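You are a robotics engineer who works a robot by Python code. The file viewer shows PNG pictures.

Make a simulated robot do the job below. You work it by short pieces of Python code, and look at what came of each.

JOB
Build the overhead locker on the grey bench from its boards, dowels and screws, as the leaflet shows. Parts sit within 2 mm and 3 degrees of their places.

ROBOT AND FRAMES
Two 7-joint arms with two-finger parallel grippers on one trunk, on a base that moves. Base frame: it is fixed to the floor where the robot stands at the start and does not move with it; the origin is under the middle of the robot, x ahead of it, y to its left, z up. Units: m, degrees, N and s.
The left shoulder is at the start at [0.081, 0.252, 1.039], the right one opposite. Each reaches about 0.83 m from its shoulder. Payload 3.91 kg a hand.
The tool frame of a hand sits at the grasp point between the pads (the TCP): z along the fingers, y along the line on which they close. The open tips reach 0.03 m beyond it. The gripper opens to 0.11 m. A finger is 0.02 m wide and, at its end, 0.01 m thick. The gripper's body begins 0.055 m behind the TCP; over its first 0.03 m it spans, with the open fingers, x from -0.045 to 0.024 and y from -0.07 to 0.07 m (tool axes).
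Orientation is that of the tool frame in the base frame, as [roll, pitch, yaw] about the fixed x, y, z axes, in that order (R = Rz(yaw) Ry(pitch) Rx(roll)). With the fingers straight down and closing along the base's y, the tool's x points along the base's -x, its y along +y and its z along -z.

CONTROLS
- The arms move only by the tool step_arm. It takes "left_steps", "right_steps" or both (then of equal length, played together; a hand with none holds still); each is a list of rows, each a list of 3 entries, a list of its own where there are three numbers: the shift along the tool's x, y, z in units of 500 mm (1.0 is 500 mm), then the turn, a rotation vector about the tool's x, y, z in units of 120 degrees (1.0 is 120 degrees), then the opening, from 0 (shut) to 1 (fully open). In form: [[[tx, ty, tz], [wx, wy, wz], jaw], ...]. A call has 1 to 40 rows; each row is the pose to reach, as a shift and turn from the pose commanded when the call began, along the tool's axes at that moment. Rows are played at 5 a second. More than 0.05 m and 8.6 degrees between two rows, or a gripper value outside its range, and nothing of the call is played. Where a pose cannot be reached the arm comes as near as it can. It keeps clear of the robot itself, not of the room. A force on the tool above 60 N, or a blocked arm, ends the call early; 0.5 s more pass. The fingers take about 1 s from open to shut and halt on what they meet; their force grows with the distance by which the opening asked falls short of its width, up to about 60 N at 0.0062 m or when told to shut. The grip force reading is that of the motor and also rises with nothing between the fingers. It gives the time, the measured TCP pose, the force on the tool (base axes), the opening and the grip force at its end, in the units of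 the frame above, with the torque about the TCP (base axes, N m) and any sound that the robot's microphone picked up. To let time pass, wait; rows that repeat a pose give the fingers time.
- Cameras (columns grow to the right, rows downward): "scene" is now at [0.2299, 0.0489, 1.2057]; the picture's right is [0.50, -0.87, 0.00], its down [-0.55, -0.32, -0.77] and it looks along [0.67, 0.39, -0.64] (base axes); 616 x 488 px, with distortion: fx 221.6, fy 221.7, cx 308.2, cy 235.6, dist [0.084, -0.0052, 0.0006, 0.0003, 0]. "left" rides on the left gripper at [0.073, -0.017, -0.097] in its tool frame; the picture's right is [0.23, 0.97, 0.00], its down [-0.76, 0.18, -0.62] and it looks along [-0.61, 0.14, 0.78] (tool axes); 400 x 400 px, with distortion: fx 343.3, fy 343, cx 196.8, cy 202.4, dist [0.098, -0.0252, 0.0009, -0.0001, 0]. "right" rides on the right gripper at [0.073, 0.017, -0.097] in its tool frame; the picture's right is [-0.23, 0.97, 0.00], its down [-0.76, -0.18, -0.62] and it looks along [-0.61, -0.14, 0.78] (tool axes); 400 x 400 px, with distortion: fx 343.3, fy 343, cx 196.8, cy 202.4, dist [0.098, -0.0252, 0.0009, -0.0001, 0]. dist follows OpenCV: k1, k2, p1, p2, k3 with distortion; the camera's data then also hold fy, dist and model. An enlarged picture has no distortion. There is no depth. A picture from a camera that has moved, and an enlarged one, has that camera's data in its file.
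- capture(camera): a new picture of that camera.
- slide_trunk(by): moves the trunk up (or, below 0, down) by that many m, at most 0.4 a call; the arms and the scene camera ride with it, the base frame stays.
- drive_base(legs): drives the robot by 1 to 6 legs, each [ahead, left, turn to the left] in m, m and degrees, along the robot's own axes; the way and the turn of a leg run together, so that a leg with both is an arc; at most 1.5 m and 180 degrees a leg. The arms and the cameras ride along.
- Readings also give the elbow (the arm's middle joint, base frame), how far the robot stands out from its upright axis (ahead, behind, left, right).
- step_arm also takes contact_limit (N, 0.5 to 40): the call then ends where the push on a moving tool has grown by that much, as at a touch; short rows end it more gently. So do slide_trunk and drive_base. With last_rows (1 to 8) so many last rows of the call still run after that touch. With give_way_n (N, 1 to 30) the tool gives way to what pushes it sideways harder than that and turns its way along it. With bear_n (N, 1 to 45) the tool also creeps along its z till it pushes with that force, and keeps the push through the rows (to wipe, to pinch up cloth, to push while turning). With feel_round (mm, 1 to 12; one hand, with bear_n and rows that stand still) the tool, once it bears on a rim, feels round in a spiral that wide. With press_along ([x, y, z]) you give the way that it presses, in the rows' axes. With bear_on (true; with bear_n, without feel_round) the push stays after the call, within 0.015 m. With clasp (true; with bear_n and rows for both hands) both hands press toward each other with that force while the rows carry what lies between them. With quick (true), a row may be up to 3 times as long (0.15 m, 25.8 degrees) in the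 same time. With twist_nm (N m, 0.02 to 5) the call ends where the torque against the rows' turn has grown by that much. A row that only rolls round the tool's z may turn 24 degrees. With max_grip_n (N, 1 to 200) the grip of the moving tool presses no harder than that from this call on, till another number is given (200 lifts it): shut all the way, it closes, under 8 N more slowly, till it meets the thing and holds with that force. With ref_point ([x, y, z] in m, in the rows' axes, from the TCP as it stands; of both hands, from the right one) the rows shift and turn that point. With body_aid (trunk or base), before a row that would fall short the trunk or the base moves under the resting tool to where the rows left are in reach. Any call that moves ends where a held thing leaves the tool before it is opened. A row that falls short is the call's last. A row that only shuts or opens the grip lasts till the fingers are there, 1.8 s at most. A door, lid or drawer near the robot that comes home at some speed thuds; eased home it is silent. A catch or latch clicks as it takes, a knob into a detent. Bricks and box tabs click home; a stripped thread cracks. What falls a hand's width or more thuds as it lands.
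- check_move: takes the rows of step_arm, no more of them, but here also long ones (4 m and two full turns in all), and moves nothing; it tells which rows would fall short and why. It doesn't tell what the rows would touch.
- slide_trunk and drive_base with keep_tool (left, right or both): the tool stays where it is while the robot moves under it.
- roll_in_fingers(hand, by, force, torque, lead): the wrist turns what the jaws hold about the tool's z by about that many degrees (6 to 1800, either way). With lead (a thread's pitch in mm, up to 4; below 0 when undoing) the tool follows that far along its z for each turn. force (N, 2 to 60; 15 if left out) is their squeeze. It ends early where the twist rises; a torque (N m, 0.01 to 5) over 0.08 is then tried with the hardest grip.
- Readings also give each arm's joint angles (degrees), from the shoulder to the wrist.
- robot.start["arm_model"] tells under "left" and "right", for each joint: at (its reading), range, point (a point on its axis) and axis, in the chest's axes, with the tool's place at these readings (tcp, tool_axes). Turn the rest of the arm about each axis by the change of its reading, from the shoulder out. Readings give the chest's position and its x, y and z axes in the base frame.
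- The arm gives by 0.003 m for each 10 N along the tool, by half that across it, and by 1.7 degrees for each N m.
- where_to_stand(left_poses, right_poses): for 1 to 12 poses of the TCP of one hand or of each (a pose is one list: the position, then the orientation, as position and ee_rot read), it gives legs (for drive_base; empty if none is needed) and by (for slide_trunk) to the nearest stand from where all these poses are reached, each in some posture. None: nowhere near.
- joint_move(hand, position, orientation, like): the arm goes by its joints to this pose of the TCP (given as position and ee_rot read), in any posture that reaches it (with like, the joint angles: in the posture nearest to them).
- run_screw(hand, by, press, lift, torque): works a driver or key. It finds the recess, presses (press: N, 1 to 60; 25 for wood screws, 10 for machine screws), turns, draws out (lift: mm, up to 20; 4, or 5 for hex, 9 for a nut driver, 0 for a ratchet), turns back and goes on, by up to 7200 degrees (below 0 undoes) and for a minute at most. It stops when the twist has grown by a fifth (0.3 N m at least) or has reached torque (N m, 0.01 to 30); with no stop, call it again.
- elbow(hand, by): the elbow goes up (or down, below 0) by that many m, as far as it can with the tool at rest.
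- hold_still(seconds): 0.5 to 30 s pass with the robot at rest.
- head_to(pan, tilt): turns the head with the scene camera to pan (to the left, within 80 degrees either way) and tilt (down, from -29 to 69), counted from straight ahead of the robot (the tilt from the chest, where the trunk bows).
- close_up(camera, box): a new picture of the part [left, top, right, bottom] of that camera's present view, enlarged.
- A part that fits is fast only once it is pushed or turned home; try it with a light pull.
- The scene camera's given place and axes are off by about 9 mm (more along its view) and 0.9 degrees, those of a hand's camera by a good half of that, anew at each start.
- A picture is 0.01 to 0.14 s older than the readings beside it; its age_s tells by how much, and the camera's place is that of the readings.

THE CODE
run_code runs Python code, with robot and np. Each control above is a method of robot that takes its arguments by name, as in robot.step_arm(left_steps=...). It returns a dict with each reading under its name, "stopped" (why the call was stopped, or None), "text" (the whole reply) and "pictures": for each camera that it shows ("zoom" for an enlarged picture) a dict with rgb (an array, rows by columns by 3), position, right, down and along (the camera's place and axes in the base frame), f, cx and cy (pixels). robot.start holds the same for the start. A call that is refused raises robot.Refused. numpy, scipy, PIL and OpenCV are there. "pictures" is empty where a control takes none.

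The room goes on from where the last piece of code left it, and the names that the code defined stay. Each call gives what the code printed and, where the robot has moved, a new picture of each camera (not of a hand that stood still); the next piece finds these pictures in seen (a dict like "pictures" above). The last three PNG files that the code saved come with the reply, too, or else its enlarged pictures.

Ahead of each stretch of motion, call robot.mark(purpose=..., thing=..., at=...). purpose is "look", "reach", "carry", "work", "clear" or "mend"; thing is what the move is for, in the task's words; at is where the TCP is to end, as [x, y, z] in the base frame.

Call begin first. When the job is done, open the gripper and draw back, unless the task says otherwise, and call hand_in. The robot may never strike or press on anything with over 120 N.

Request:
begin()

```text
The code runs in /workdir/runs/start0.
time: 0.0
left_position: [0.5185, 0.2149, 1.0652]
left_ee_rot: [-180.0, 0.0, -179.9]
left_contact_force: [0.1, -0.6, -0.2]
left_torque: [-0.02, 0.02, -0.02]
left_finger_gap: 0.1101
left_grip_force: 0.1
left_joint angles: [138.4, 38.0, -73.1, 91.8, -76.3, 115.2, -121.4]
left_elbow: [0.3529, 0.4343, 1.1183]
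right_position: [0.3945, -0.1767, 1.0065]
right_ee_rot: [-179.9, 0.0, 180.0]
right_contact_force: [-0.5, -0.8, -0.7]
right_torque: [0.02, 0.0, 0.01]
right_finger_gap: 0.1102
right_grip_force: 0.1
right_joint angles: [124.3, 40.6, -59.6, 123.0, -71.5, 115.2, -93.3]
right_elbow: [0.3509, -0.4494, 1.0536]
trunk travel left (down, up): [-0.3, 0.214]
robot x, y, heading: [0.0019, 0.0002, -0.2]
stands out: [0.568, 0.316, 0.51, 0.525]
chest position: [0.0644, 0.0003, 1.0503]
chest axes: [[0.8328, 0.0, -0.5536], [0.0, 1.0, 0.0], [0.5536, 0.0, 0.8328]]
head pan, tilt: [30.0, 39.5]
at 0 s; pictures: scene, right, left
```

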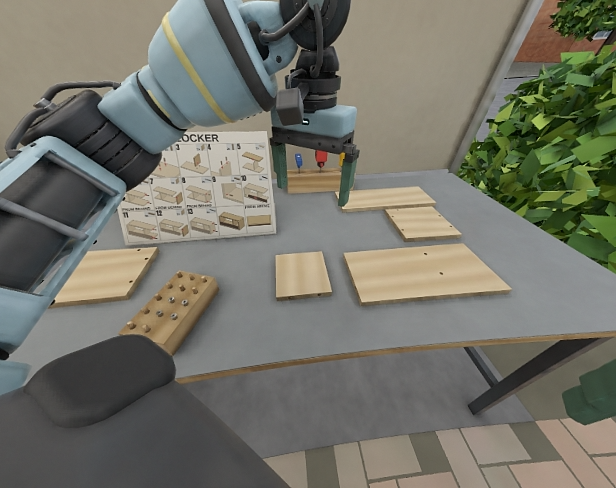

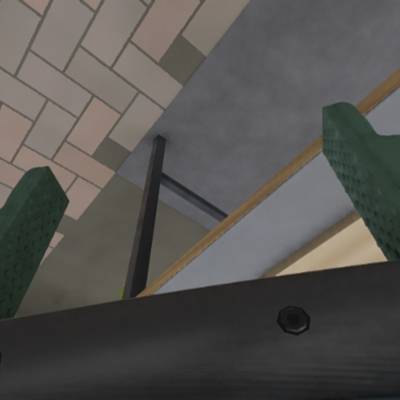

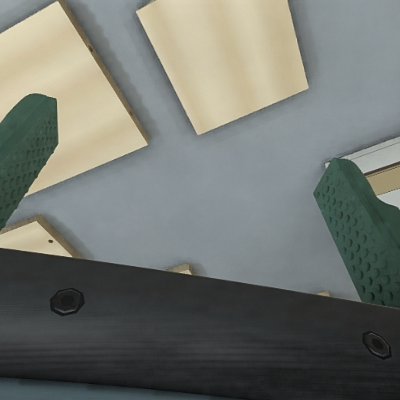

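```python
print(robot.start.keys())
print(robot.start["arm_model"])
for k,v in robot.start["pictures"].items():
    print(k, {a:b for a,b in v.items() if a!='rgb'})
r=robot.close_up(camera="scene", box=[110,120,290,255])
print(r["text"])
print(r["pictures"]["zoom"]["rgb"].shape)
```

```text
dict_keys(['stopped', 'text', 'time', 'left_position', 'left_ee_rot', 'left_contact_force', 'left_torque', 'left_finger_gap', 'left_grip_force', 'left_joint angles', 'left_elbow', 'right_position', 'right_ee_rot', 'right_contact_force', 'right_torque', 'right_finger_gap', 'right_grip_force', 'right_joint angles', 'right_elbow', 'trunk travel left (down, up)', 'robot x, y, heading', 'stands out', 'chest position', 'chest axes', 'head pan, tilt', 'pictures', 'arm_model'])
{'left': {'at': [138.4, 38.02, -73.09, 91.78, -76.3, 115.16, -121.37], 'range': [[-66.0, 170.0], [-23.0, 147.0], [-147.0, 147.0], [2.0, 144.0], [-164.0, 164.0], [-115.0, 115.0], [-172.0, 172.0]], 'point': [[0.02, 0.182, 0.0], [0.02, 0.252, 0.0], [0.0722, 0.3135, 0.0588], [0.1993, 0.4344, 0.2151], [0.2306, 0.3762, 0.2938], [0.2635, 0.2148, 0.4223], [0.2939, 0.2148, 0.3765]], 'axis': [[0.0, -1.0, 0.0], [-0.7478, 0.0, 0.6639], [-0.523, -0.6159, -0.5891], [0.8344, -0.2292, -0.5012], [-0.1574, 0.7725, -0.6152], [0.7108, 0.5211, 0.4725], [-0.5536, 0.0001, 0.8328]], 'slides': [False, False, False, False, False, False, False], 'tcp': [0.3686, 0.2148, 0.2641], 'tool_axes': [[-0.8328, -0.0006, -0.5536], [-0.0005, 1.0, -0.0004], [0.5536, -0.0001, -0.8328]]}, 'right': {'at': [124.28, 40.63, -59.57, 123.03, -71.53, 115.16, -93.31], 'range': [[-66.0, 170.0], [-23.0, 147.0], [-147.0, 147.0], [2.0, 144.0], [-164.0, 164.0], [-115.0, 115.0], [-172.0, 172.0]], 'point': [[0.02, -0.182, 0.0], [0.02, -0.252, 0.0], [0.0826, -0.317, 0.0427],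 [0.2341, -0.4491, 0.1643], [0.2339, -0.3659, 0.2247], [0.1938, -0.1771, 0.3047], [0.2243, -0.1771, 0.2589]], 'axis': [[0.0, -1.0, 0.0], [0.5632, 0.0, -0.8263], [0.6272, -0.6511, 0.4275], [-0.7581, -0.3844, 0.5268], [-0.192, 0.9036, 0.383], [-0.8313, 0.0577, -0.5528], [0.5538, 0.0, -0.8327]], 'slides': [False, False, False, False, False, False, False], 'tcp': [0.299, -0.1771, 0.1465], 'tool_axes': [[-0.8327, 0.0, -0.5538], [0.0, 1.0, 0.0], [0.5538, 0.0, -0.8327]]}}
scene {'position': array([0.2299, 0.0489, 1.2057]), 'right': array([ 0.4999, -0.8661,  0.    ]), 'down': array([-0.5506, -0.3178, -0.7719]), 'along': array([ 0.6685,  0.3859, -0.6358]), 'f': 221.6, 'cx': 308.2, 'cy': 235.6, 'fy': 221.7, 'dist': array([ 0.084 , -0.0052,  0.0006,  0.0003,  0.    ]), 'model': 'radial', 'age_s': 0.019}
right {'position': array([ 0.3204, -0.1598,  1.1028]), 'right': array([ 2.266e-01,  9.739e-01, -9.000e-04]), 'down': array([ 0.7622, -0.1767,  0.6228]), 'along': array([ 0.6064, -0.1418, -0.7824]), 'f': 343.3, 'cx': 196.8, 'cy': 202.4, 'fy': 343.0, 'dist': array([ 0.098 , -0.0252,  0.0009, -0.0001,  0.    ]), 'model': 'radial', 'age_s': 0.021}
left {'position': array([0.4434, 0.1967, 1.1632]), 'right': array([-2.277e-01,  9.737e-01, -8.000e-04]), 'down': array([0.761 , 0.1784, 0.6237]), 'along': array([ 0.6075,  0.1415, -0.7816]), 'f': 343.3, 'cx': 196.8, 'cy': 202.4, 'fy': 343.0, 'dist': array([ 0.098 , -0.0252,  0.0009, -0.0001,  0.    ]), 'model': 'radial', 'age_s': 0.026}
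3.63 times; it has an f, cx and cy of its own
(488, 616, 3)
at 0 s; pictures: 002_zoom.png
```

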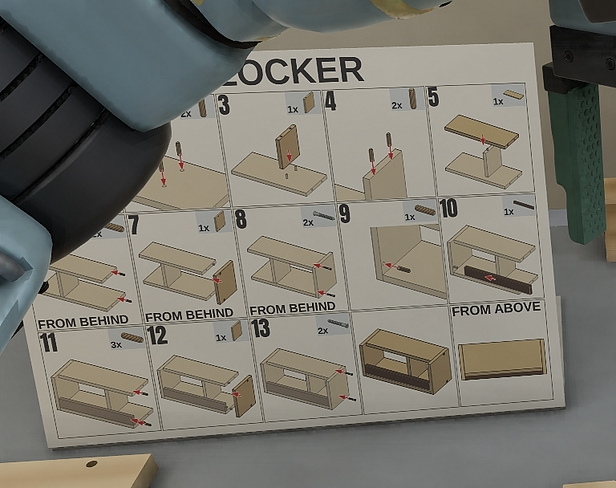

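```python
from PIL import Image
import cv2
def zoom(cam, box, name=None, scale=1):
    r=robot.close_up(camera=cam, box=box)
    p=r["pictures"]["zoom"]
    if name:
        im=Image.fromarray(p["rgb"])
        if scale!=1: im=im.resize((int(im.width*scale),int(im.height*scale)),Image.LANCZOS)
        im.save(name)
    return p
a=zoom("scene",[170,138,274,182],"a.png",2)
b=zoom("scene",[120,172,222,244],"b.png",2)
c=zoom("scene",[180,172,282,244],"c.png",2)
```

```text
at 0 s; pictures: a.png, b.png, c.png
```

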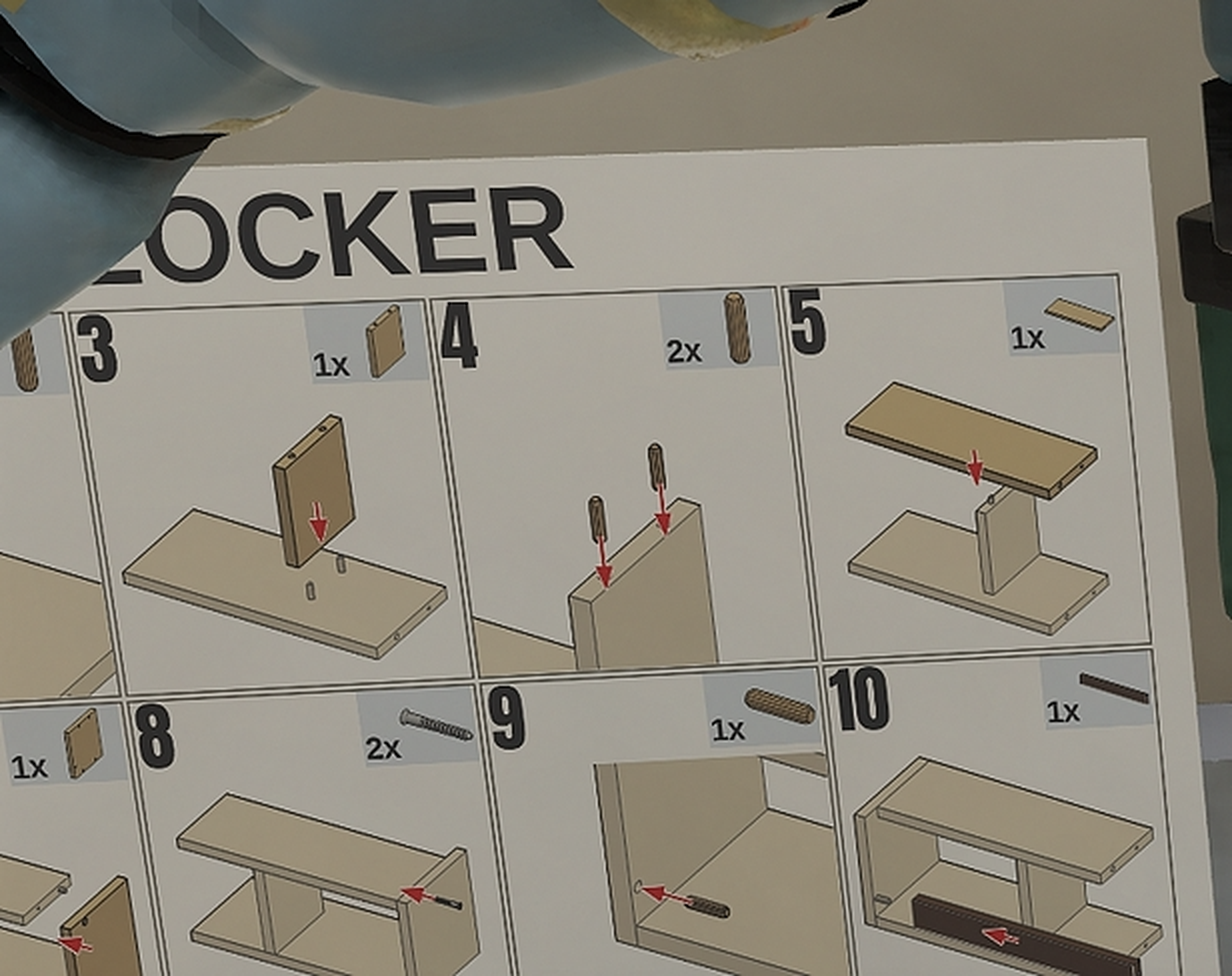

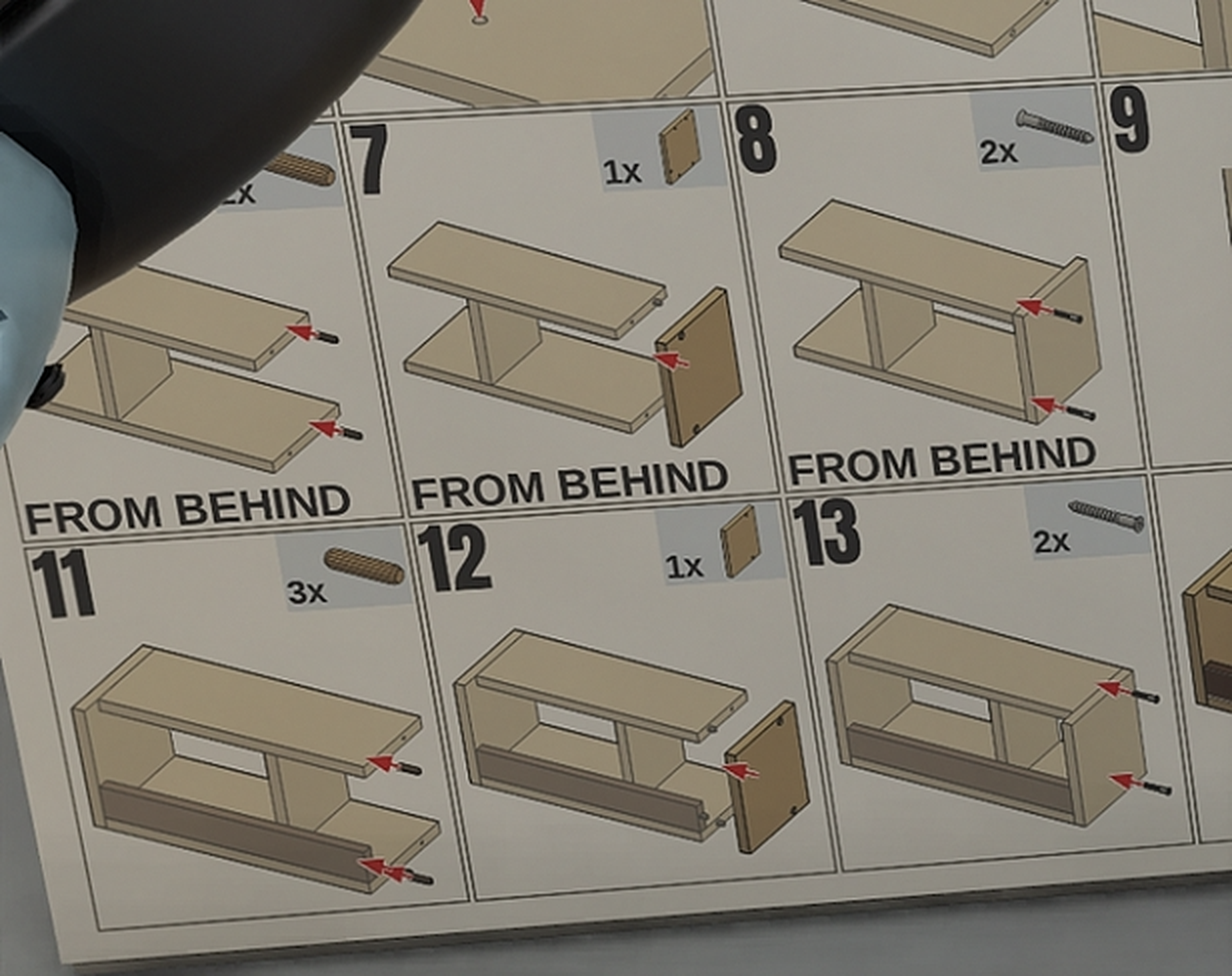

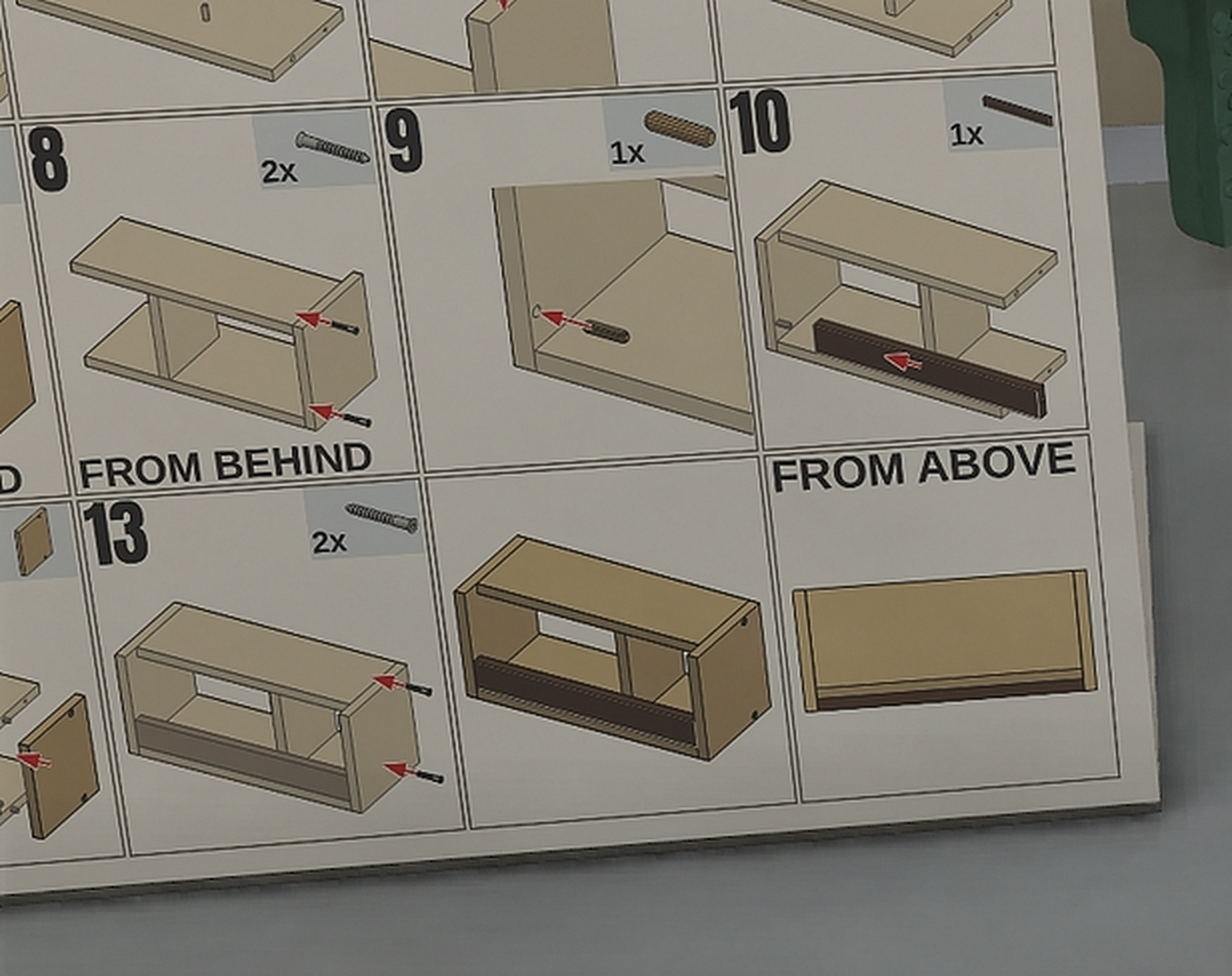

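```python
a=zoom("scene",[260,230,520,320],"a.png",2)
b=zoom("scene",[30,230,240,370],"b.png",2)
c=zoom("scene",[270,130,480,260],"c.png",2)
```

```text
at 0 s; pictures: a.png, b.png, c.png
```

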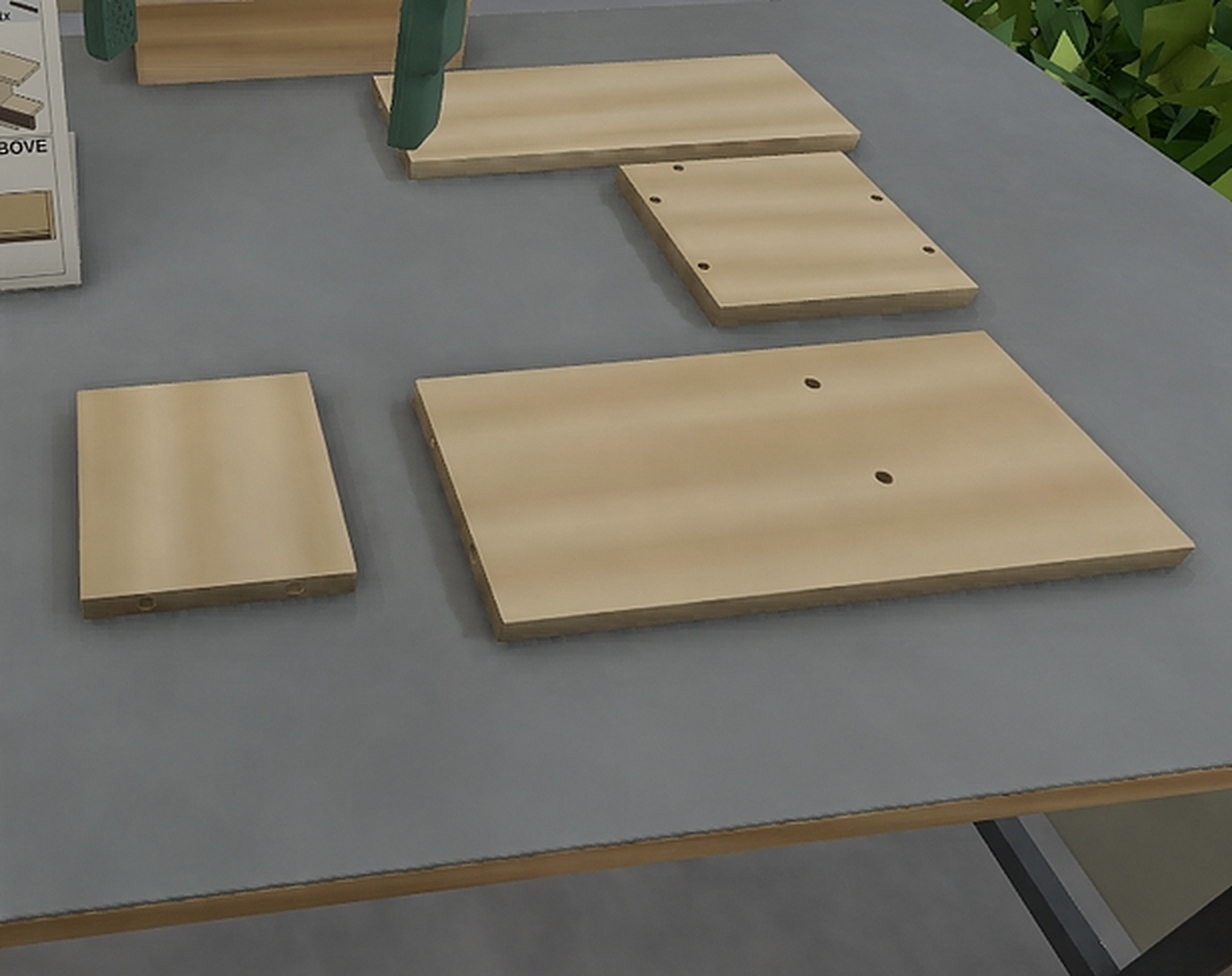

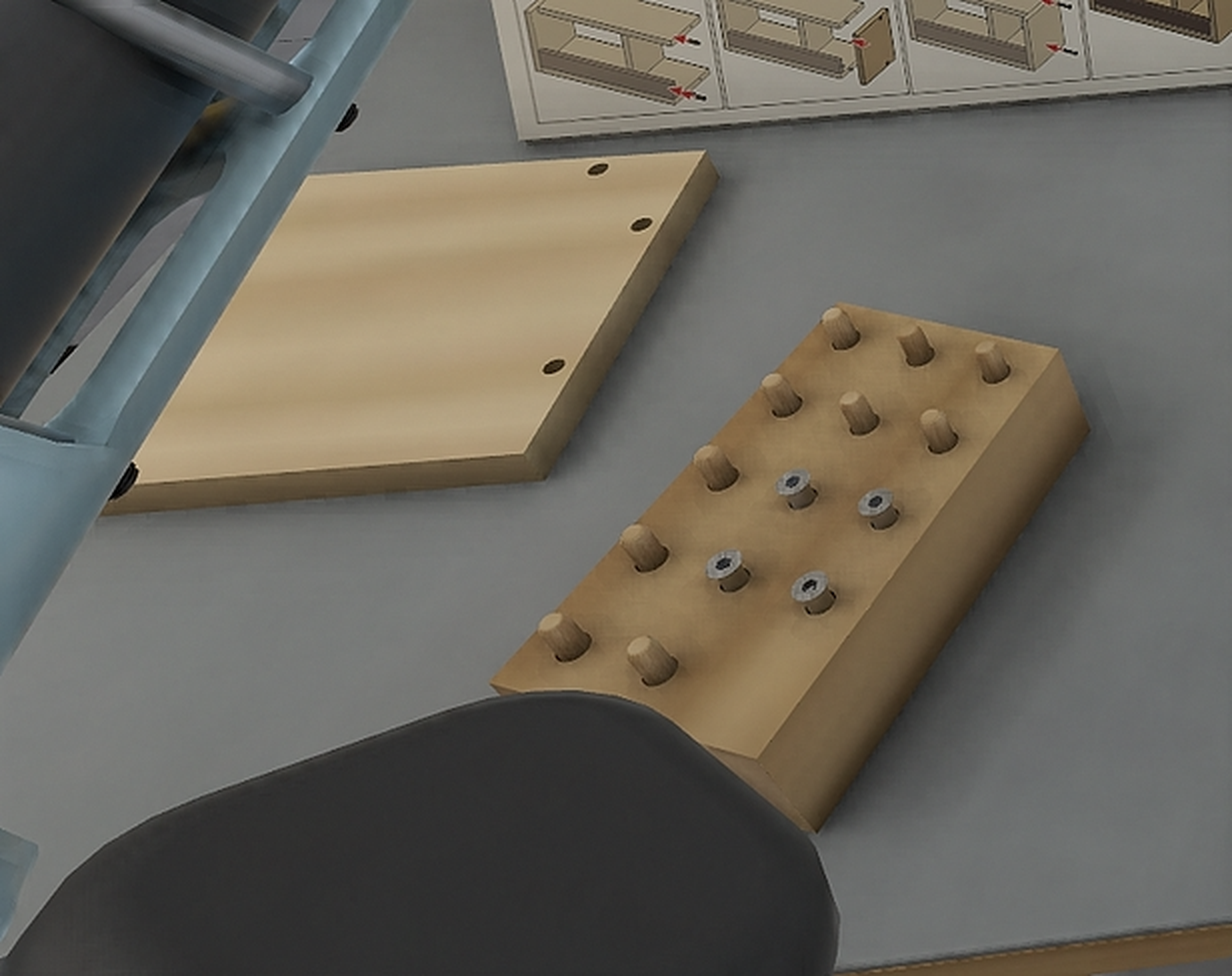

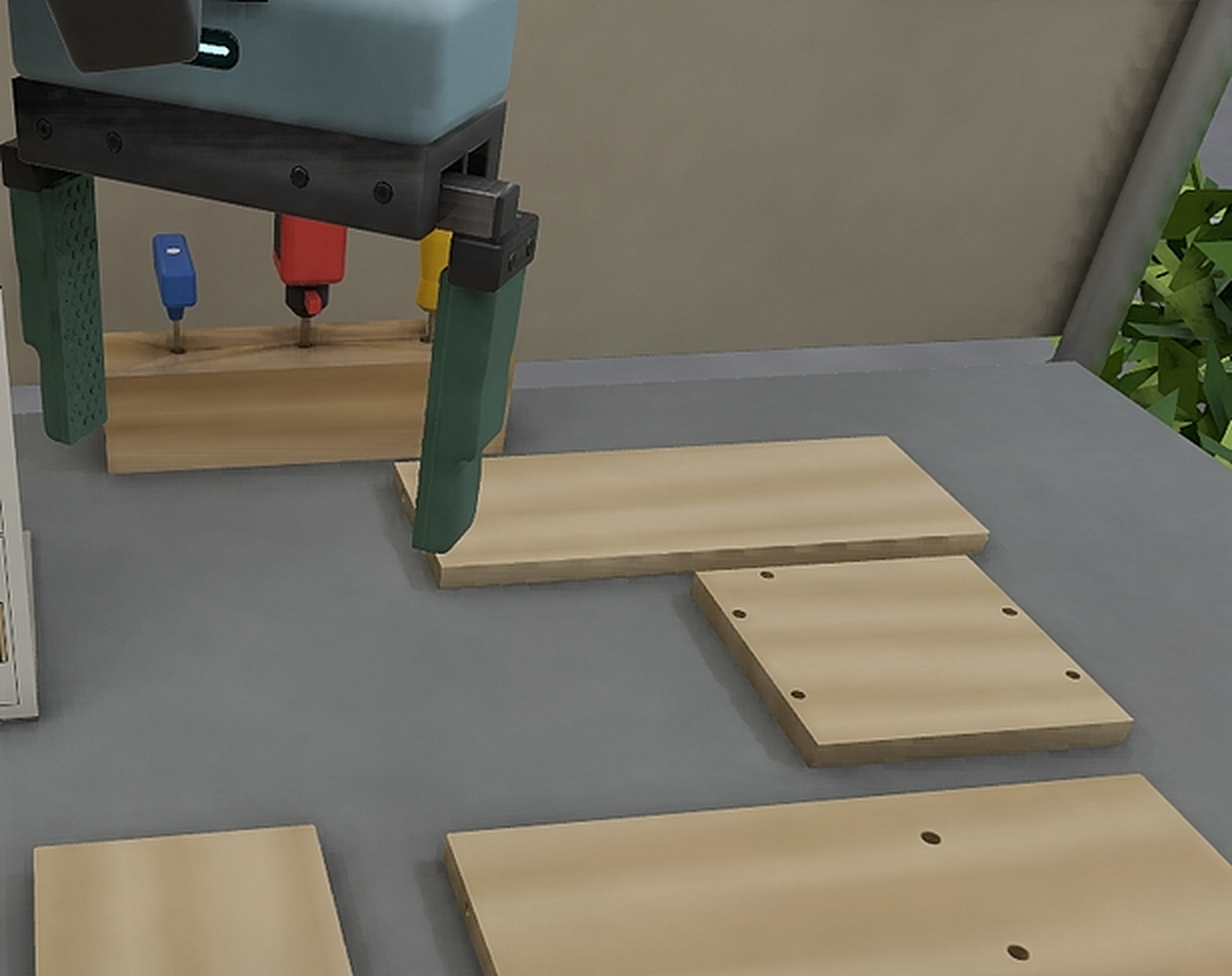

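```python
from scipy.spatial.transform import Rotation as Rot
np.set_printoptions(precision=4, suppress=True, linewidth=160)
def ray(p,u,v):
    f=p['f']; fy=p.get('fy',f)
    K=np.array([[f,0,p['cx']],[0,fy,p['cy']],[0,0,1.]])
    d=p.get('dist',None)
    if d is not None and np.any(np.array(d)!=0):
        xy=cv2.undistortPointsIter(np.array([[[u,v]]],float),K,np.array(d,float),None,None,(cv2.TERM_CRITERIA_COUNT|cv2.TERM_CRITERIA_EPS,100,1e-10))[0,0]
    else: xy=np.array([(u-p['cx'])/f,(v-p['cy'])/fy])
    r=xy[0]*np.array(p['right'])+xy[1]*np.array(p['down'])+np.array(p['along'])
    return np.array(p['position'],float), r/np.linalg.norm(r)
def onz(p,u,v,z):
    o,r=ray(p,u,v); return o+r*(z-o[2])/r[2]
def onplane(p,u,v,pt,n):
    o,r=ray(p,u,v); n=np.array(n,float); return o+r*((np.array(pt)-o)@n)/(r@n)
def proj(p,X):
    X=np.atleast_2d(np.array(X,float))-np.array(p['position'])
    c=np.stack([X@np.array(p['right']),X@np.array(p['down']),X@np.array(p['along'])],1)
    f=p['f']; fy=p.get('fy',f)
    K=np.array([[f,0,p['cx']],[0,fy,p['cy']],[0,0,1.]])
    d=p.get('dist',None)
    d=np.zeros(5) if d is None else np.array(d,float)
    uv,_=cv2.projectPoints(c,np.zeros(3),np.zeros(3),K,d)
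    return uv[:,0,:]
def tri(rays):
    A=np.zeros((3,3));b=np.zeros(3)
    for o,r in rays:
        M=np.eye(3)-np.outer(r,r);A+=M;b+=M@o
    X=np.linalg.solve(A,b)
    return X,[np.linalg.norm(np.cross(X-o,r)) for o,r in rays]
S0=robot.start['pictures']['scene'];L0=robot.start['pictures']['left']
print({k:v for k,v in a.items() if k!='rgb'})
A0,B0,C0=a,b,c
def h(u,v,s=2): return ((u+0.5)/s-0.5,(v+0.5)/s-0.5)
# divider far corners; bottom far-left corner
for (ua,va),(ul,vl) in [((78,392),(308,88)),((307,373),(198,134)),((416,380),(148,145)),((505,623),(57,1)),((356,572),(137,11))]:
    print(tri([ray(A0,*h(ua,va)),ray(L0,ul,vl)]))
l=zoom("left",[0,0,400,400],"l.png",2)
```

```text
{'position': array([0.2299, 0.0489, 1.2057]), 'right': array([ 0.4999, -0.8661,  0.    ]), 'down': array([-0.5506, -0.3178, -0.7719]), 'along': array([ 0.6685,  0.3859, -0.6358]), 'f': 553.0, 'cx': 119.7, 'cy': 147.1, 'age_s': 0.019}
(array([0.555 , 0.3429, 0.7853]), [np.float64(0.004597675691993714), np.float64(0.004597675691993866)])
(array([0.6381, 0.2424, 0.7777]), [np.float64(0.0011464301751695426), np.float64(0.0011464301751697434)])
(array([0.6665, 0.1862, 0.7765]), [np.float64(0.0011209907963477712), np.float64(0.0011209907963477983)])
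(array([0.5288, 0.0875, 0.7942]), [np.float64(0.0019684889906153137), np.float64(0.001968488990615382)])
(array([0.5208, 0.1566, 0.7916]), [np.float64(0.0002459465893918479), np.float64(0.000245946589391594)])
at 0 s; pictures: l.png
```

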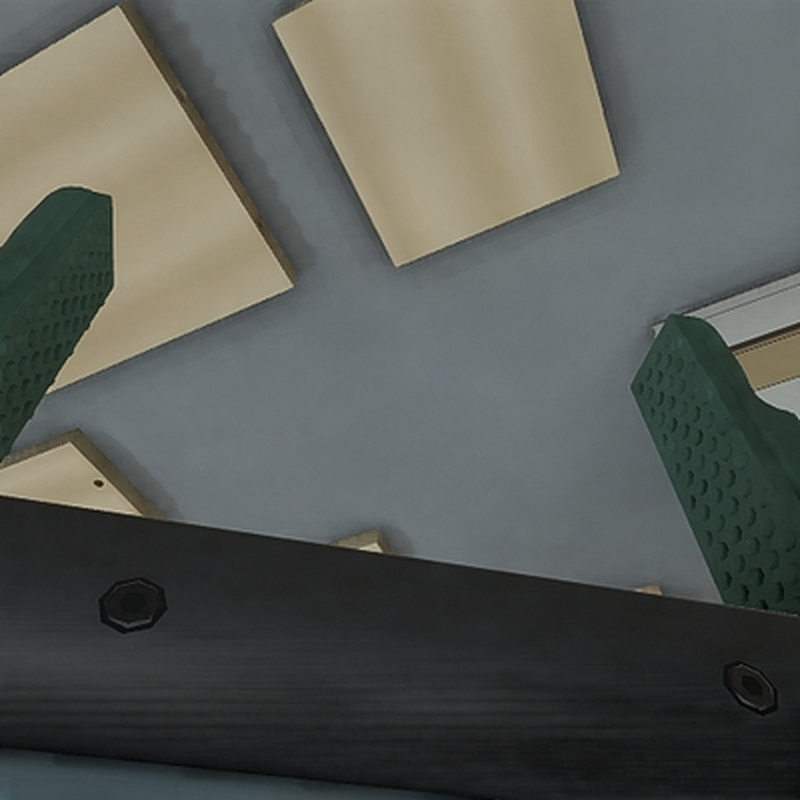

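```python
from PIL import ImageDraw
def ortho(p,z,x0,x1,y0,y1,res,name=None,grid=0.1,frame=None):
    # up = +x, left = +y ; frame=(origin(2), angle deg)
    xs=np.arange(x1,x0,-res); ys=np.arange(y1,y0,-res)
    X,Y=np.meshgrid(xs,ys,indexing='ij')
    if frame is not None:
        c,s=np.cos(np.radians(frame[1])),np.sin(np.radians(frame[1]))
        X,Y=frame[0][0]+c*X-s*Y, frame[0][1]+s*X+c*Y
    P=np.stack([X.ravel(),Y.ravel(),np.full(X.size,z)],1)
    Q=P-np.array(p['position'])
    cz=Q@np.array(p['along']); x=Q@np.array(p['right'])/cz; y=Q@np.array(p['down'])/cz
    d=p.get('dist',None)
    r2=x*x+y*y
    if d is not None:
        k1,k2,p1,p2,k3=d; rad=1+k1*r2+k2*r2**2+k3*r2**3
        x,y=x*rad+2*p1*x*y+p2*(r2+2*x*x), y*rad+p1*(r2+2*y*y)+2*p2*x*y
    u=x*p['f']+p['cx']; v=y*p.get('fy',p['f'])+p['cy']
    u[(cz<=0)|(r2>6)]=-10
    im=cv2.remap(np.ascontiguousarray(p['rgb']),u.reshape(X.shape).astype(np.float32),v.reshape(X.shape).astype(np.float32),cv2.INTER_CUBIC)
    if name:
        I=Image.fromarray(im); D=ImageDraw.Draw(I)
        if grid:
            for gx in np.arange(np.ceil(x0/grid)*grid,x1,grid):
                r=(x1-gx)/res; D.line([(0,r),(I.width,r)],fill=(0,255,255),width=1); D.text((2,r),f"{gx:.3f}",fill=(255,0,0))
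            for gy in np.arange(np.ceil(y0/grid)*grid,y1,grid):
                cc=(y1-gy)/res; D.line([(cc,0),(cc,I.height)],fill=(0,255,255),width=1); D.text((cc+2,2),f"{gy:.3f}",fill=(255,0,0))
        I.save(name)
    return im
ortho(S0,0.785,-0.1,1.6,-0.7,1.3,0.002,"o.png");
e1=onz(S0,180,378,0.77);e2=onz(S0,610,333,0.77);print(e1,e2,np.degrees(np.arctan2(*(e1-e2)[1::-1])))
```

```text
[0.2531 0.312  0.77  ] [ 0.7225 -0.3173  0.77  ] 126.71842146683034
at 0 s; pictures: o.png
```

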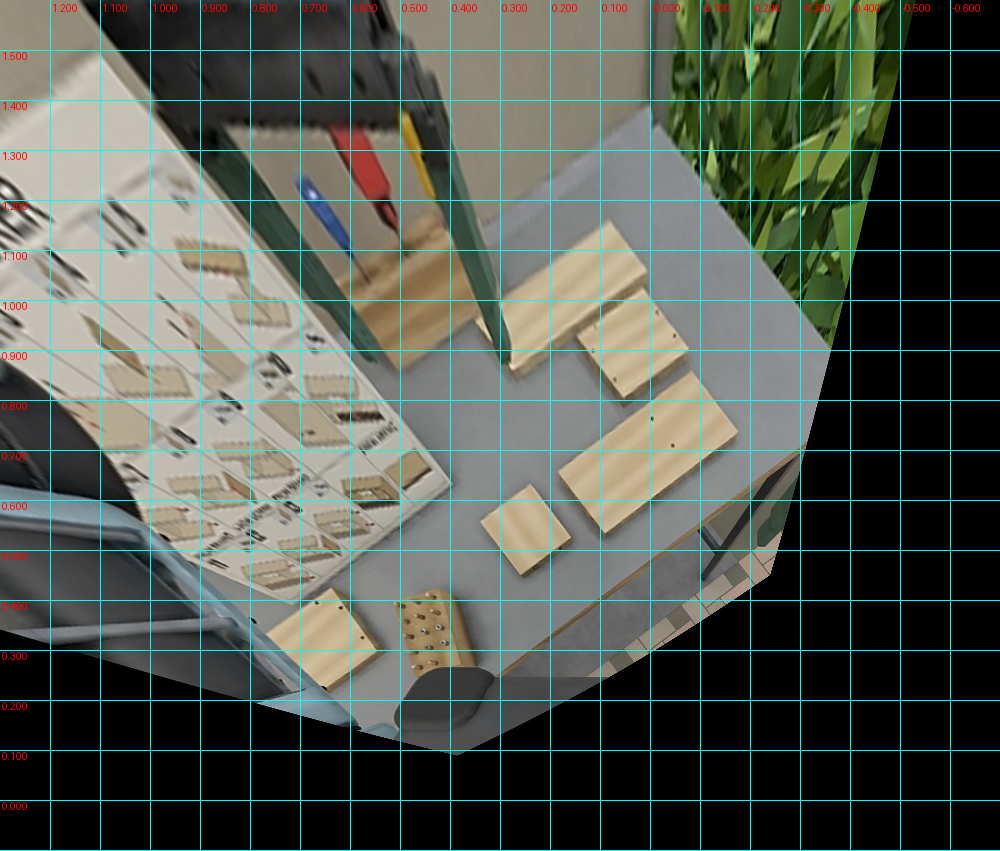

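```python
import time
TH=np.radians(36.7)
EA=np.array([np.cos(TH),np.sin(TH),0]); EB=np.array([-np.sin(TH),np.cos(TH),0]); EZ=np.array([0,0,1.])
OB=0.389*EA
RB=np.stack([EA,EB,EZ],1)
def W(a,b,z): return OB+a*EA+b*EB+z*EZ
def Bn(p): return (np.array(p)-OB)@RB
def Rzy(z,x=None,y=None):
    z=np.array(z,float); z/=np.linalg.norm(z)
    if x is not None:
        x=np.array(x,float); x=x-z*(x@z); x/=np.linalg.norm(x); y=np.cross(z,x)
    else:
        y=np.array(y,float); y=y-z*(y@z); y/=np.linalg.norm(y); x=np.cross(y,z)
    return np.stack([x,y,z],1)
def eul(R): return Rot.from_matrix(R).as_euler('xyz',degrees=True)
def mat(e): return Rot.from_euler('xyz',e,degrees=True).as_matrix()
def pose6(p,R): return [float(v) for v in p]+[float(v) for v in eul(R)]
Rd=Rzy(-EZ,x=-EA)
def q(l=None,r=None):
    kw={}
    if l: kw['left_poses']=[pose6(*x) for x in l]
    if r: kw['right_poses']=[pose6(*x) for x in r]
    try:
        o=robot.where_to_stand(**kw); print(o['text'])
    except robot.Refused as e: print('refused',e)
q(l=[(W(0.527,-0.28,0.80),Rzy(-EZ,x=EB))],r=[(W(0.527,-0.64,0.80),Rzy(-EZ,x=-EB))])
q(r=[(W(0.527,-0.46,0.80),Rd)])
q(r=[(W(0.67,-0.24,0.98),Rd),(W(0.67,-0.24,1.06),Rd)])
q(l=[(W(0.67,-0.24,0.98),Rd),(W(0.67,-0.24,1.06),Rd)])
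```

```text
legs: [[0.525, -0.075, 0.0], [0.0, 0.0, 30.0]]
by: 0.1
legs: [[0.45, 0.075, 0.0], [0.0, 0.0, 30.0]]
by: 0.1
legs: [[0.375, 0.15, 0.0], [0.0, 0.0, 60.0]]
by: 0.1
legs: [[0.525, -0.15, 0.0]]
by: 0.1
at 0 s; pictures: scene
```

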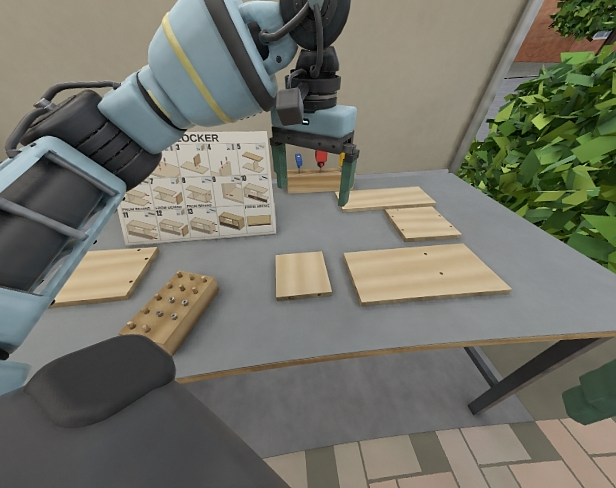

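```python
from scipy.optimize import least_squares
AM=robot.start['arm_model']
def rod(ax,th):
    K=np.array([[0,-ax[2],ax[1]],[ax[2],0,-ax[0]],[-ax[1],ax[0],0]])
    return np.eye(3)+np.sin(th)*K+(1-np.cos(th))*K@K
for hd in AM:
    m=AM[hd]; m['P']=np.array(m['point']); m['A']=np.array(m['axis']); m['A']/=np.linalg.norm(m['A'],axis=1)[:,None]
    m['Rg']=np.array(m['range'])
def chest(st):
    return np.array(st['chest position'],float), np.array(st['chest axes'],float).T
st=robot.start
cp,cR=chest(st)
for hd in AM:
    m=AM[hd]; T=np.array(m['tool_axes']).T
    print(hd, cp+cR@np.array(m['tcp']), st[hd+'_position'], eul(cR@T), cp+cR@m['P'][3], st[hd+'_elbow'], cp+cR@m['P'][1])
def fk(hd,qd,full=False):
    m=AM[hd]; R=np.eye(3); t=np.zeros(3); pts=[]; axs=[]
    for i in range(7):
        pts.append(R@m['P'][i]+t); axs.append(R@m['A'][i])
        Ri=rod(m['A'][i],np.radians(qd[i]-m['at'][i])); ti=m['P'][i]-Ri@m['P'][i]
        t=R@ti+t; R=R@Ri
    p=R@np.array(m['tcp'])+t; Rt=R@np.array(m['tool_axes']).T
    return (p,Rt,np.array(pts),np.array(axs)) if full else (p,Rt)
for hd in AM:
    p,Rt,pts,axs=fk(hd,np.zeros(7),True); print(hd,p,'\n',Rt,'\n',pts,'\n',axs)
```

```text
left [0.5176 0.2151 1.0662] [0.5185, 0.2149, 1.0652] [-179.9955   -0.     -179.9645] [0.3495 0.4347 1.1191] [0.3529, 0.4343, 1.1183] [0.0811 0.2523 1.0392]
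right [ 0.3945 -0.1768  1.0068] [0.3945, -0.1767, 1.0065] [180.       0.0127 180.    ] [ 0.3503 -0.4488  1.0575] [0.3509, -0.4494, 1.0536] [ 0.0811 -0.2517  1.0392]
left [ 0.0201  0.252  -0.83  ] 
 [[-1.     -0.0001 -0.    ]
 [-0.      1.     -0.    ]
 [ 0.      0.     -1.    ]] 
 [[ 0.02    0.182   0.    ]
 [ 0.02    0.252   0.    ]
 [ 0.02    0.252  -0.0998]
 [ 0.05    0.252  -0.3328]
 [ 0.0201  0.252  -0.4311]
 [ 0.0201  0.252  -0.6401]
 [ 0.0201  0.252  -0.695 ]] 
 [[ 0.     -1.      0.    ]
 [ 1.      0.      0.    ]
 [-0.      0.      1.    ]
 [ 0.0001 -1.      0.    ]
 [-0.      0.0001  1.    ]
 [ 0.0001 -1.      0.0001]
 [ 0.      0.      1.    ]]
right [ 0.0199 -0.2518 -0.8301] 
 [[-1.      0.     -0.    ]
 [ 0.      1.      0.0002]
 [ 0.      0.0002 -1.    ]] 
 [[ 0.02   -0.182   0.    ]
 [ 0.02   -0.252   0.    ]
 [ 0.02   -0.252  -0.0998]
 [ 0.05   -0.2519 -0.3328]
 [ 0.02   -0.2519 -0.4312]
 [ 0.02   -0.2519 -0.6401]
 [ 0.02   -0.2518 -0.6951]] 
 [[ 0.     -1.      0.    ]
 [-1.      0.      0.    ]
 [-0.      0.0001 -1.    ]
 [ 0.     -1.     -0.0001]
 [-0.0001  0.0002 -1.    ]
 [ 0.     -1.     -0.0002]
 [-0.      0.0002 -1.    ]]
at 0 s; pictures: none, as the robot has not moved
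```

```python
ST=dict(robot.start)
def upd(o):
    for k,v in o.items():
        if k not in('pictures','text'): ST[k]=v
    return o
def cur(hd): return np.array(ST[hd+'_position'],float), mat(ST[hd+'_ee_rot'])
def slerp(R0,R1,t): return R0@Rot.from_rotvec(Rot.from_matrix(R0.T@R1).as_rotvec()*t).as_matrix()
def ang(R0,R1): return np.degrees(np.linalg.norm(Rot.from_matrix(R0.T@R1).as_rotvec()))
def mix(A,B,t): return (A[0]+(B[0]-A[0])*t, slerp(A[1],B[1],t), A[2]+(B[2]-A[2])*t)
def dense(keys,blend=0.04):
    # keys: (p,R,jaw[,blend]) ; corners rounded
    out=[]; start=keys[0][:3]
    for i in range(1,len(keys)):
        K=keys[i][:3]; P=keys[i-1][:3]
        if i<len(keys)-1:
            N=keys[i+1][:3]; bl=keys[i][3] if len(keys[i])>3 else blend
            l0=max(np.linalg.norm(K[0]-P[0]),ang(K[1],P[1])*0.003,1e-6); l1=max(np.linalg.norm(K[0]-N[0]),ang(K[1],N[1])*0.003,1e-6)
            A=mix(K,P,min(0.5,bl/l0)); B=mix(K,N,min(0.5,bl/l1))
            out+=[mix(start,A,t) for t in np.linspace(0,1,30)[:-1]]
            out+=[mix(mix(A,K,t),mix(K,B,t),t) for t in np.linspace(0,1,20)[:-1]]
            start=B
        else: out+=[mix(start,K,t) for t in np.linspace(0,1,30)]
    return out
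def effort(D,v,w):
    return np.concatenate([[0],np.cumsum([max(np.linalg.norm(D[i+1][0]-D[i][0])/v,ang(D[i][1],D[i+1][1])/w,abs(D[i+1][2]-D[i][2])/0.25,1e-9) for i in range(len(D)-1)])])
def ease(n):
    if n<=1: return np.array([1.])
    k=np.arange(n)+0.5; r=min(2.5,n/2)
    vel=np.minimum(1,np.minimum(k/r,(n-k)/r)); return np.cumsum(vel)/vel.sum()
def nrows(tot):
    n=1
    while np.max(np.diff(np.concatenate([[0],ease(n)])))*tot>1.0: n+=1
    return n
def sample(D,s,n):
    out=[]
    for f in ease(n):
        x=min(f*s[-1],s[-1]); i=min(np.searchsorted(s,x,side='right')-1,len(D)-2)
        out.append(mix(D[i],D[i+1],(x-s[i])/(s[i+1]-s[i])))
    return out
def torows(base,P):
    p0,R0=base
    return [[[float(x) for x in R0.T@(p-p0)/0.5],[float(x) for x in np.degrees(Rot.from_matrix(R0.T@R).as_rotvec())/120],float(np.clip(j,0,1))] for p,R,j in P]
JAW={'left':1.0,'right':1.0}
def plan(left=None,right=None,v=0.042,w=8.0,blend=0.04,n=None):
    T={}
    for hd,keys in(('left',left),('right',right)):
        if keys is None: continue
        p,R=cur(hd); ks=[(p,R,JAW[hd])]
        for k in keys:
            k=list(k)+[None]*(3-len(k))
            ks.append(tuple([ks[-1][0] if k[0] is None else np.array(k[0],float), ks[-1][1] if k[1] is None else k[1], ks[-1][2] if k[2] is None else k[2]]+k[3:]))
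        D=dense(ks,blend); T[hd]=(D,effort(D,v,w))
    N=max([nrows(s[-1]) for D,s in T.values()]+[n or 1])
    return {hd:sample(D,s,N) for hd,(D,s) in T.items()}
def chk(PP):
    kw={}
    for hd,P in PP.items():
        if len(P)>40: P=[P[i] for i in np.round(np.linspace(0,len(P)-1,40)).astype(int)]
        kw[hd+'_steps']=torows(cur(hd),P)
    try: o=robot.check_move(**kw); return o['text']
    except robot.Refused as e: return 'refused '+str(e)
def show(o,hands=('left','right')):
    print('t',o['time'],'stopped:',o['stopped'])
    for hd in hands:
        print(hd,'B',Bn(o[hd+'_position']),'rpyB',eul(RB.T@mat(o[hd+'_ee_rot'])).round(2),'F',(np.array(o[hd+'_contact_force'])@RB).round(1),'T',(np.array(o[hd+'_torque'])@RB).round(2),'gap',o[hd+'_finger_gap'],'gf',o[hd+'_grip_force'],'q',o[hd+'_joint angles'],'elb',Bn(o[hd+'_elbow']).round(3))
    ex=[l for l in o['text'].split('\n') if not l.startswith(('left_','right_','time','trunk travel','robot x','stands out','chest','head pan'))]
    if ex: print('|'.join(ex))
LOG=[]
def play(PP,hold=0,**kw):
    N=len(next(iter(PP.values()))); PP={hd:P+[P[-1]]*hold for hd,P in PP.items()}; N+=hold
    base={hd:cur(hd) for hd in PP}; i=0
    nch=int(np.ceil(N/40)); sz=int(np.ceil(N/nch))
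    while i<N:
        args={hd+'_steps':torows(base[hd],P[i:i+sz]) for hd,P in PP.items()}
        o=upd(robot.step_arm(**args,**kw)); LOG.append(o)
        j=min(i+sz,N)-1
        for hd,P in PP.items(): base[hd]=P[j][:2]; JAW[hd]=P[j][2]
        i+=sz
        if o['stopped']: break
    show(o,tuple(PP)); return o
def mark(pu,th,at): robot.mark(purpose=pu,thing=th,at=[float(x) for x in at])
# IK in chest frame
def ik(hd,p,R,cp,cR,q0,wq=1e-3):
    pc=cR.T@(p-cp); Rc=cR.T@R; Rg=AM[hd]['Rg']; q0=np.clip(np.array(q0,float),Rg[:,0]+.01,Rg[:,1]-.01)
    def f(x):
        a,b=fk(hd,x); return np.concatenate([(a-pc)*10,Rot.from_matrix(b@Rc.T).as_rotvec()*2,wq*np.radians(x-q0)])
    s=least_squares(f,q0,bounds=(Rg[:,0],Rg[:,1]),x_scale=30,max_nfev=80)
    return s.x,np.linalg.norm(s.fun[:6])
def hyp(stand):
    # map bench-world pose to the equivalent pose about the robot as it stands now
    x,y,hdg=ST['robot x, y, heading']; Rn=rod(EZ,np.radians(hdg)); pn=np.array([x,y,0])
    Rs=RB@rod(EZ,np.radians(stand[2])); ps=W(stand[0],stand[1],0)
    return lambda p,R:(pn+Rn@Rs.T@(p-ps),Rn@Rs.T@R)
def RBz(z,x=None,y=None): return RB@Rzy(z,x,y)
def yawdown(deg):  # fingers down, camera looks along bench direction deg
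    return RB@rod(EZ,np.radians(deg))@Rzy([0,0,-1],x=[-1,0,0])
for stand in [(-0.25,-0.30,0),(-0.32,-0.30,0)]:
    H=hyp(stand); print('STAND',stand)
    print('dowel',chk(plan(left=[H(W(0.15,0.16,0.88),yawdown(0)),H(W(0.222,-0.459,0.86),yawdown(-30))])))
    print('edge L',chk(plan(left=[H(W(-0.06,-0.12,0.9),RBz([1,0,-1],x=[0,0,1])),H(W(-0.06,-0.12,0.778),RBz([1,0,0],x=[0,0,1]))])))
    print('edge L2',chk(plan(left=[H(W(-0.06,-0.08,0.9),RBz([1,-1,-1],x=[0,0,1])),H(W(-0.06,-0.08,0.778),RBz([1,-1,0],x=[0,0,1]))])))
```

```text
STAND (-0.25, -0.3, 0)
dowel left hand would fall short: row 24, 25 (row 24: the arm would meet the other arm; short by 0.018 m and 1.0 degrees; the last pose is in reach with the trunk moved by 0.05 m; with body_aid the robot looks for a place from which the rows are in reach)
edge L left hand would fall short: row 12, 13, 14, 15, 16, 17, 18, 19, 20, 21, 22, 23, 24, 25, 26, 27, 28, 29, 30 (row 12: joint 4 at its end (1 is at the shoulder); short by 0.007 m and 3.0 degrees; the last pose is in reach with the trunk moved by 0.15 m; with body_aid the robot looks for a place from which the rows are in reach)
edge L2 left hand would fall short: row 12, 13, 14, 15, 16, 17, 18, 19, 20, 21, 22, 23, 24 (row 12: joint 4 at its end (1 is at the shoulder); short by 0.019 m and 7.0 degrees; another posture of the arm reaches the last pose; with body_aid the robot looks for a place from which the rows are in reach)
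STAND (-0.32, -0.3, 0)
dowel left hand would fall short: row 23, 24 (row 23: the arm would meet the robot's body; short by 0.025 m and 1.0 degrees; no clear posture reaches the last pose from here; it does with the base 0.0 m ahead and -0.1 to the left; it does with the tool turned by [-8.0, -13.0, 0.0] degrees about the base axes; with body_aid the robot looks for a place from which the rows are in reach)
edge L left hand would fall short: row 14, 15, 16, 17, 18, 19, 20, 21, 22, 23, 24, 25, 26, 27, 28, 29, 30 (row 14: joint 4 at its end (1 is at the shoulder); short by 0.017 m and 9.0 degrees; another posture of the arm reaches the last pose; with body_aid the robot looks for a place from which the rows are in reach)
edge L2 left hand would fall short: row 13, 14, 15, 16, 17, 18, 19, 20, 21, 22, 23, 24 (row 13: joint 4 at its end (1 is at the shoulder); short by 0.009 m and 4.0 degrees; another posture of the arm reaches the last pose; with body_aid the robot looks for a place from which the rows are in reach)
at 0 s; pictures: scene
```

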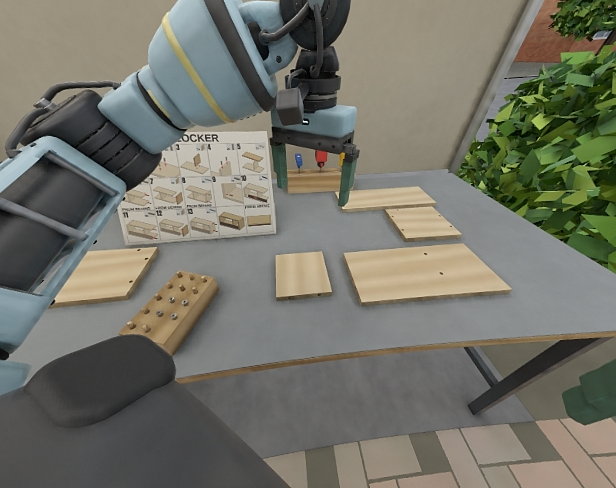

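```python
def stand():
    x,y,hdg=ST['robot x, y, heading']; B=Bn([x,y,0]); return np.array([B[0],B[1],hdg-np.degrees(TH)])
def leg(target):
    x,y,hdg=ST['robot x, y, heading']; d=rod(EZ,-np.radians(hdg))@(W(target[0],target[1],0)-np.array([x,y,0]))
    th=np.radians(target[2]+np.degrees(TH)-hdg)
    V=np.eye(2) if abs(th)<1e-4 else np.array([[np.sin(th),-(1-np.cos(th))],[1-np.cos(th),np.sin(th)]])/th
    v=np.linalg.solve(V,d[:2]); return [float(v[0]),float(v[1]),float(np.degrees(th))]
TRUNK=[(ST['trunk travel left (down, up)'],ST['chest position'],ST['chest axes'],ST['robot x, y, heading'])]
def body(o):
    print('stand',stand(),'trunk',o['trunk travel left (down, up)'],'chestB',Bn(o['chest position']),'pitch',np.degrees(np.arcsin(-o['chest axes'][0][2])).round(1),'out',o['stands out'],'head',o['head pan, tilt'])
    TRUNK.append((ST['trunk travel left (down, up)'],ST['chest position'],ST['chest axes'],ST['robot x, y, heading']))
mark('reach','dowels',W(0.22,-0.07,1.16))
L=leg((-0.30,-0.29,0)); print(L)
o=upd(robot.drive_base(legs=[L])); show(o); body(o)
o=upd(robot.slide_trunk(by=0.1)); show(o); body(o)
```

```text
[0.17738642984076416, -0.2508350691198823, 36.900000000000006]
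t 3.1 stopped: None
left B [ 0.2155 -0.073   1.0662] rpyB [-179.9    0.   179.6] F [-0.7 -0.1 -0.1] T [-0.01 -0.    0.  ] gap 0.1101 gf 0.2 q [138.4, 38.0, -73.1, 91.8, -76.3, 115.2, -121.4] elb [0.046 0.148 1.121]
right B [ 0.0888 -0.4645  1.0068] rpyB [180.    0.  179.7] F [-0.3 -0.  -0.5] T [0.   0.04 0.01] gap 0.1102 gf 0.1 q [124.3, 40.6, -59.6, 123.0, -71.5, 115.2, -93.3] elb [ 0.042 -0.735  1.058]
stand [-0.303  -0.2862 -0.5   ] trunk [-0.3, 0.214] chestB [-0.2399 -0.2859  1.0502] pitch 33.6 out [0.568, 0.315, 0.51, 0.525] head [30.0, 39.5]
t 4.9 stopped: None
left B [ 0.2154 -0.0742  1.1636] rpyB [-179.8   -0.2  179.7] F [ 0.3 -0.2  0.6] T [0.01 0.   0.04] gap 0.1101 gf 0.0 q [131.7, 36.2, -73.8, 87.2, -77.9, 115.1, -124.5] elb [0.037 0.138 1.219]
right B [ 0.0892 -0.464   1.1056] rpyB [-179.9   -0.1  179.7] F [-0.1  0.6  0.1] T [0.   0.   0.02] gap 0.1102 gf 0.1 q [118.1, 40.1, -61.1, 119.5, -73.2, 115.1, -96.5] elb [ 0.027 -0.731  1.155]
stand [-0.3029 -0.2863 -0.5   ] trunk [-0.4, 0.114] chestB [-0.2572 -0.2846  1.1473] pitch 26.8 out [0.57, 0.291, 0.502, 0.521] head [30.0, 39.5]
at 5 s; pictures: scene, right, left
```

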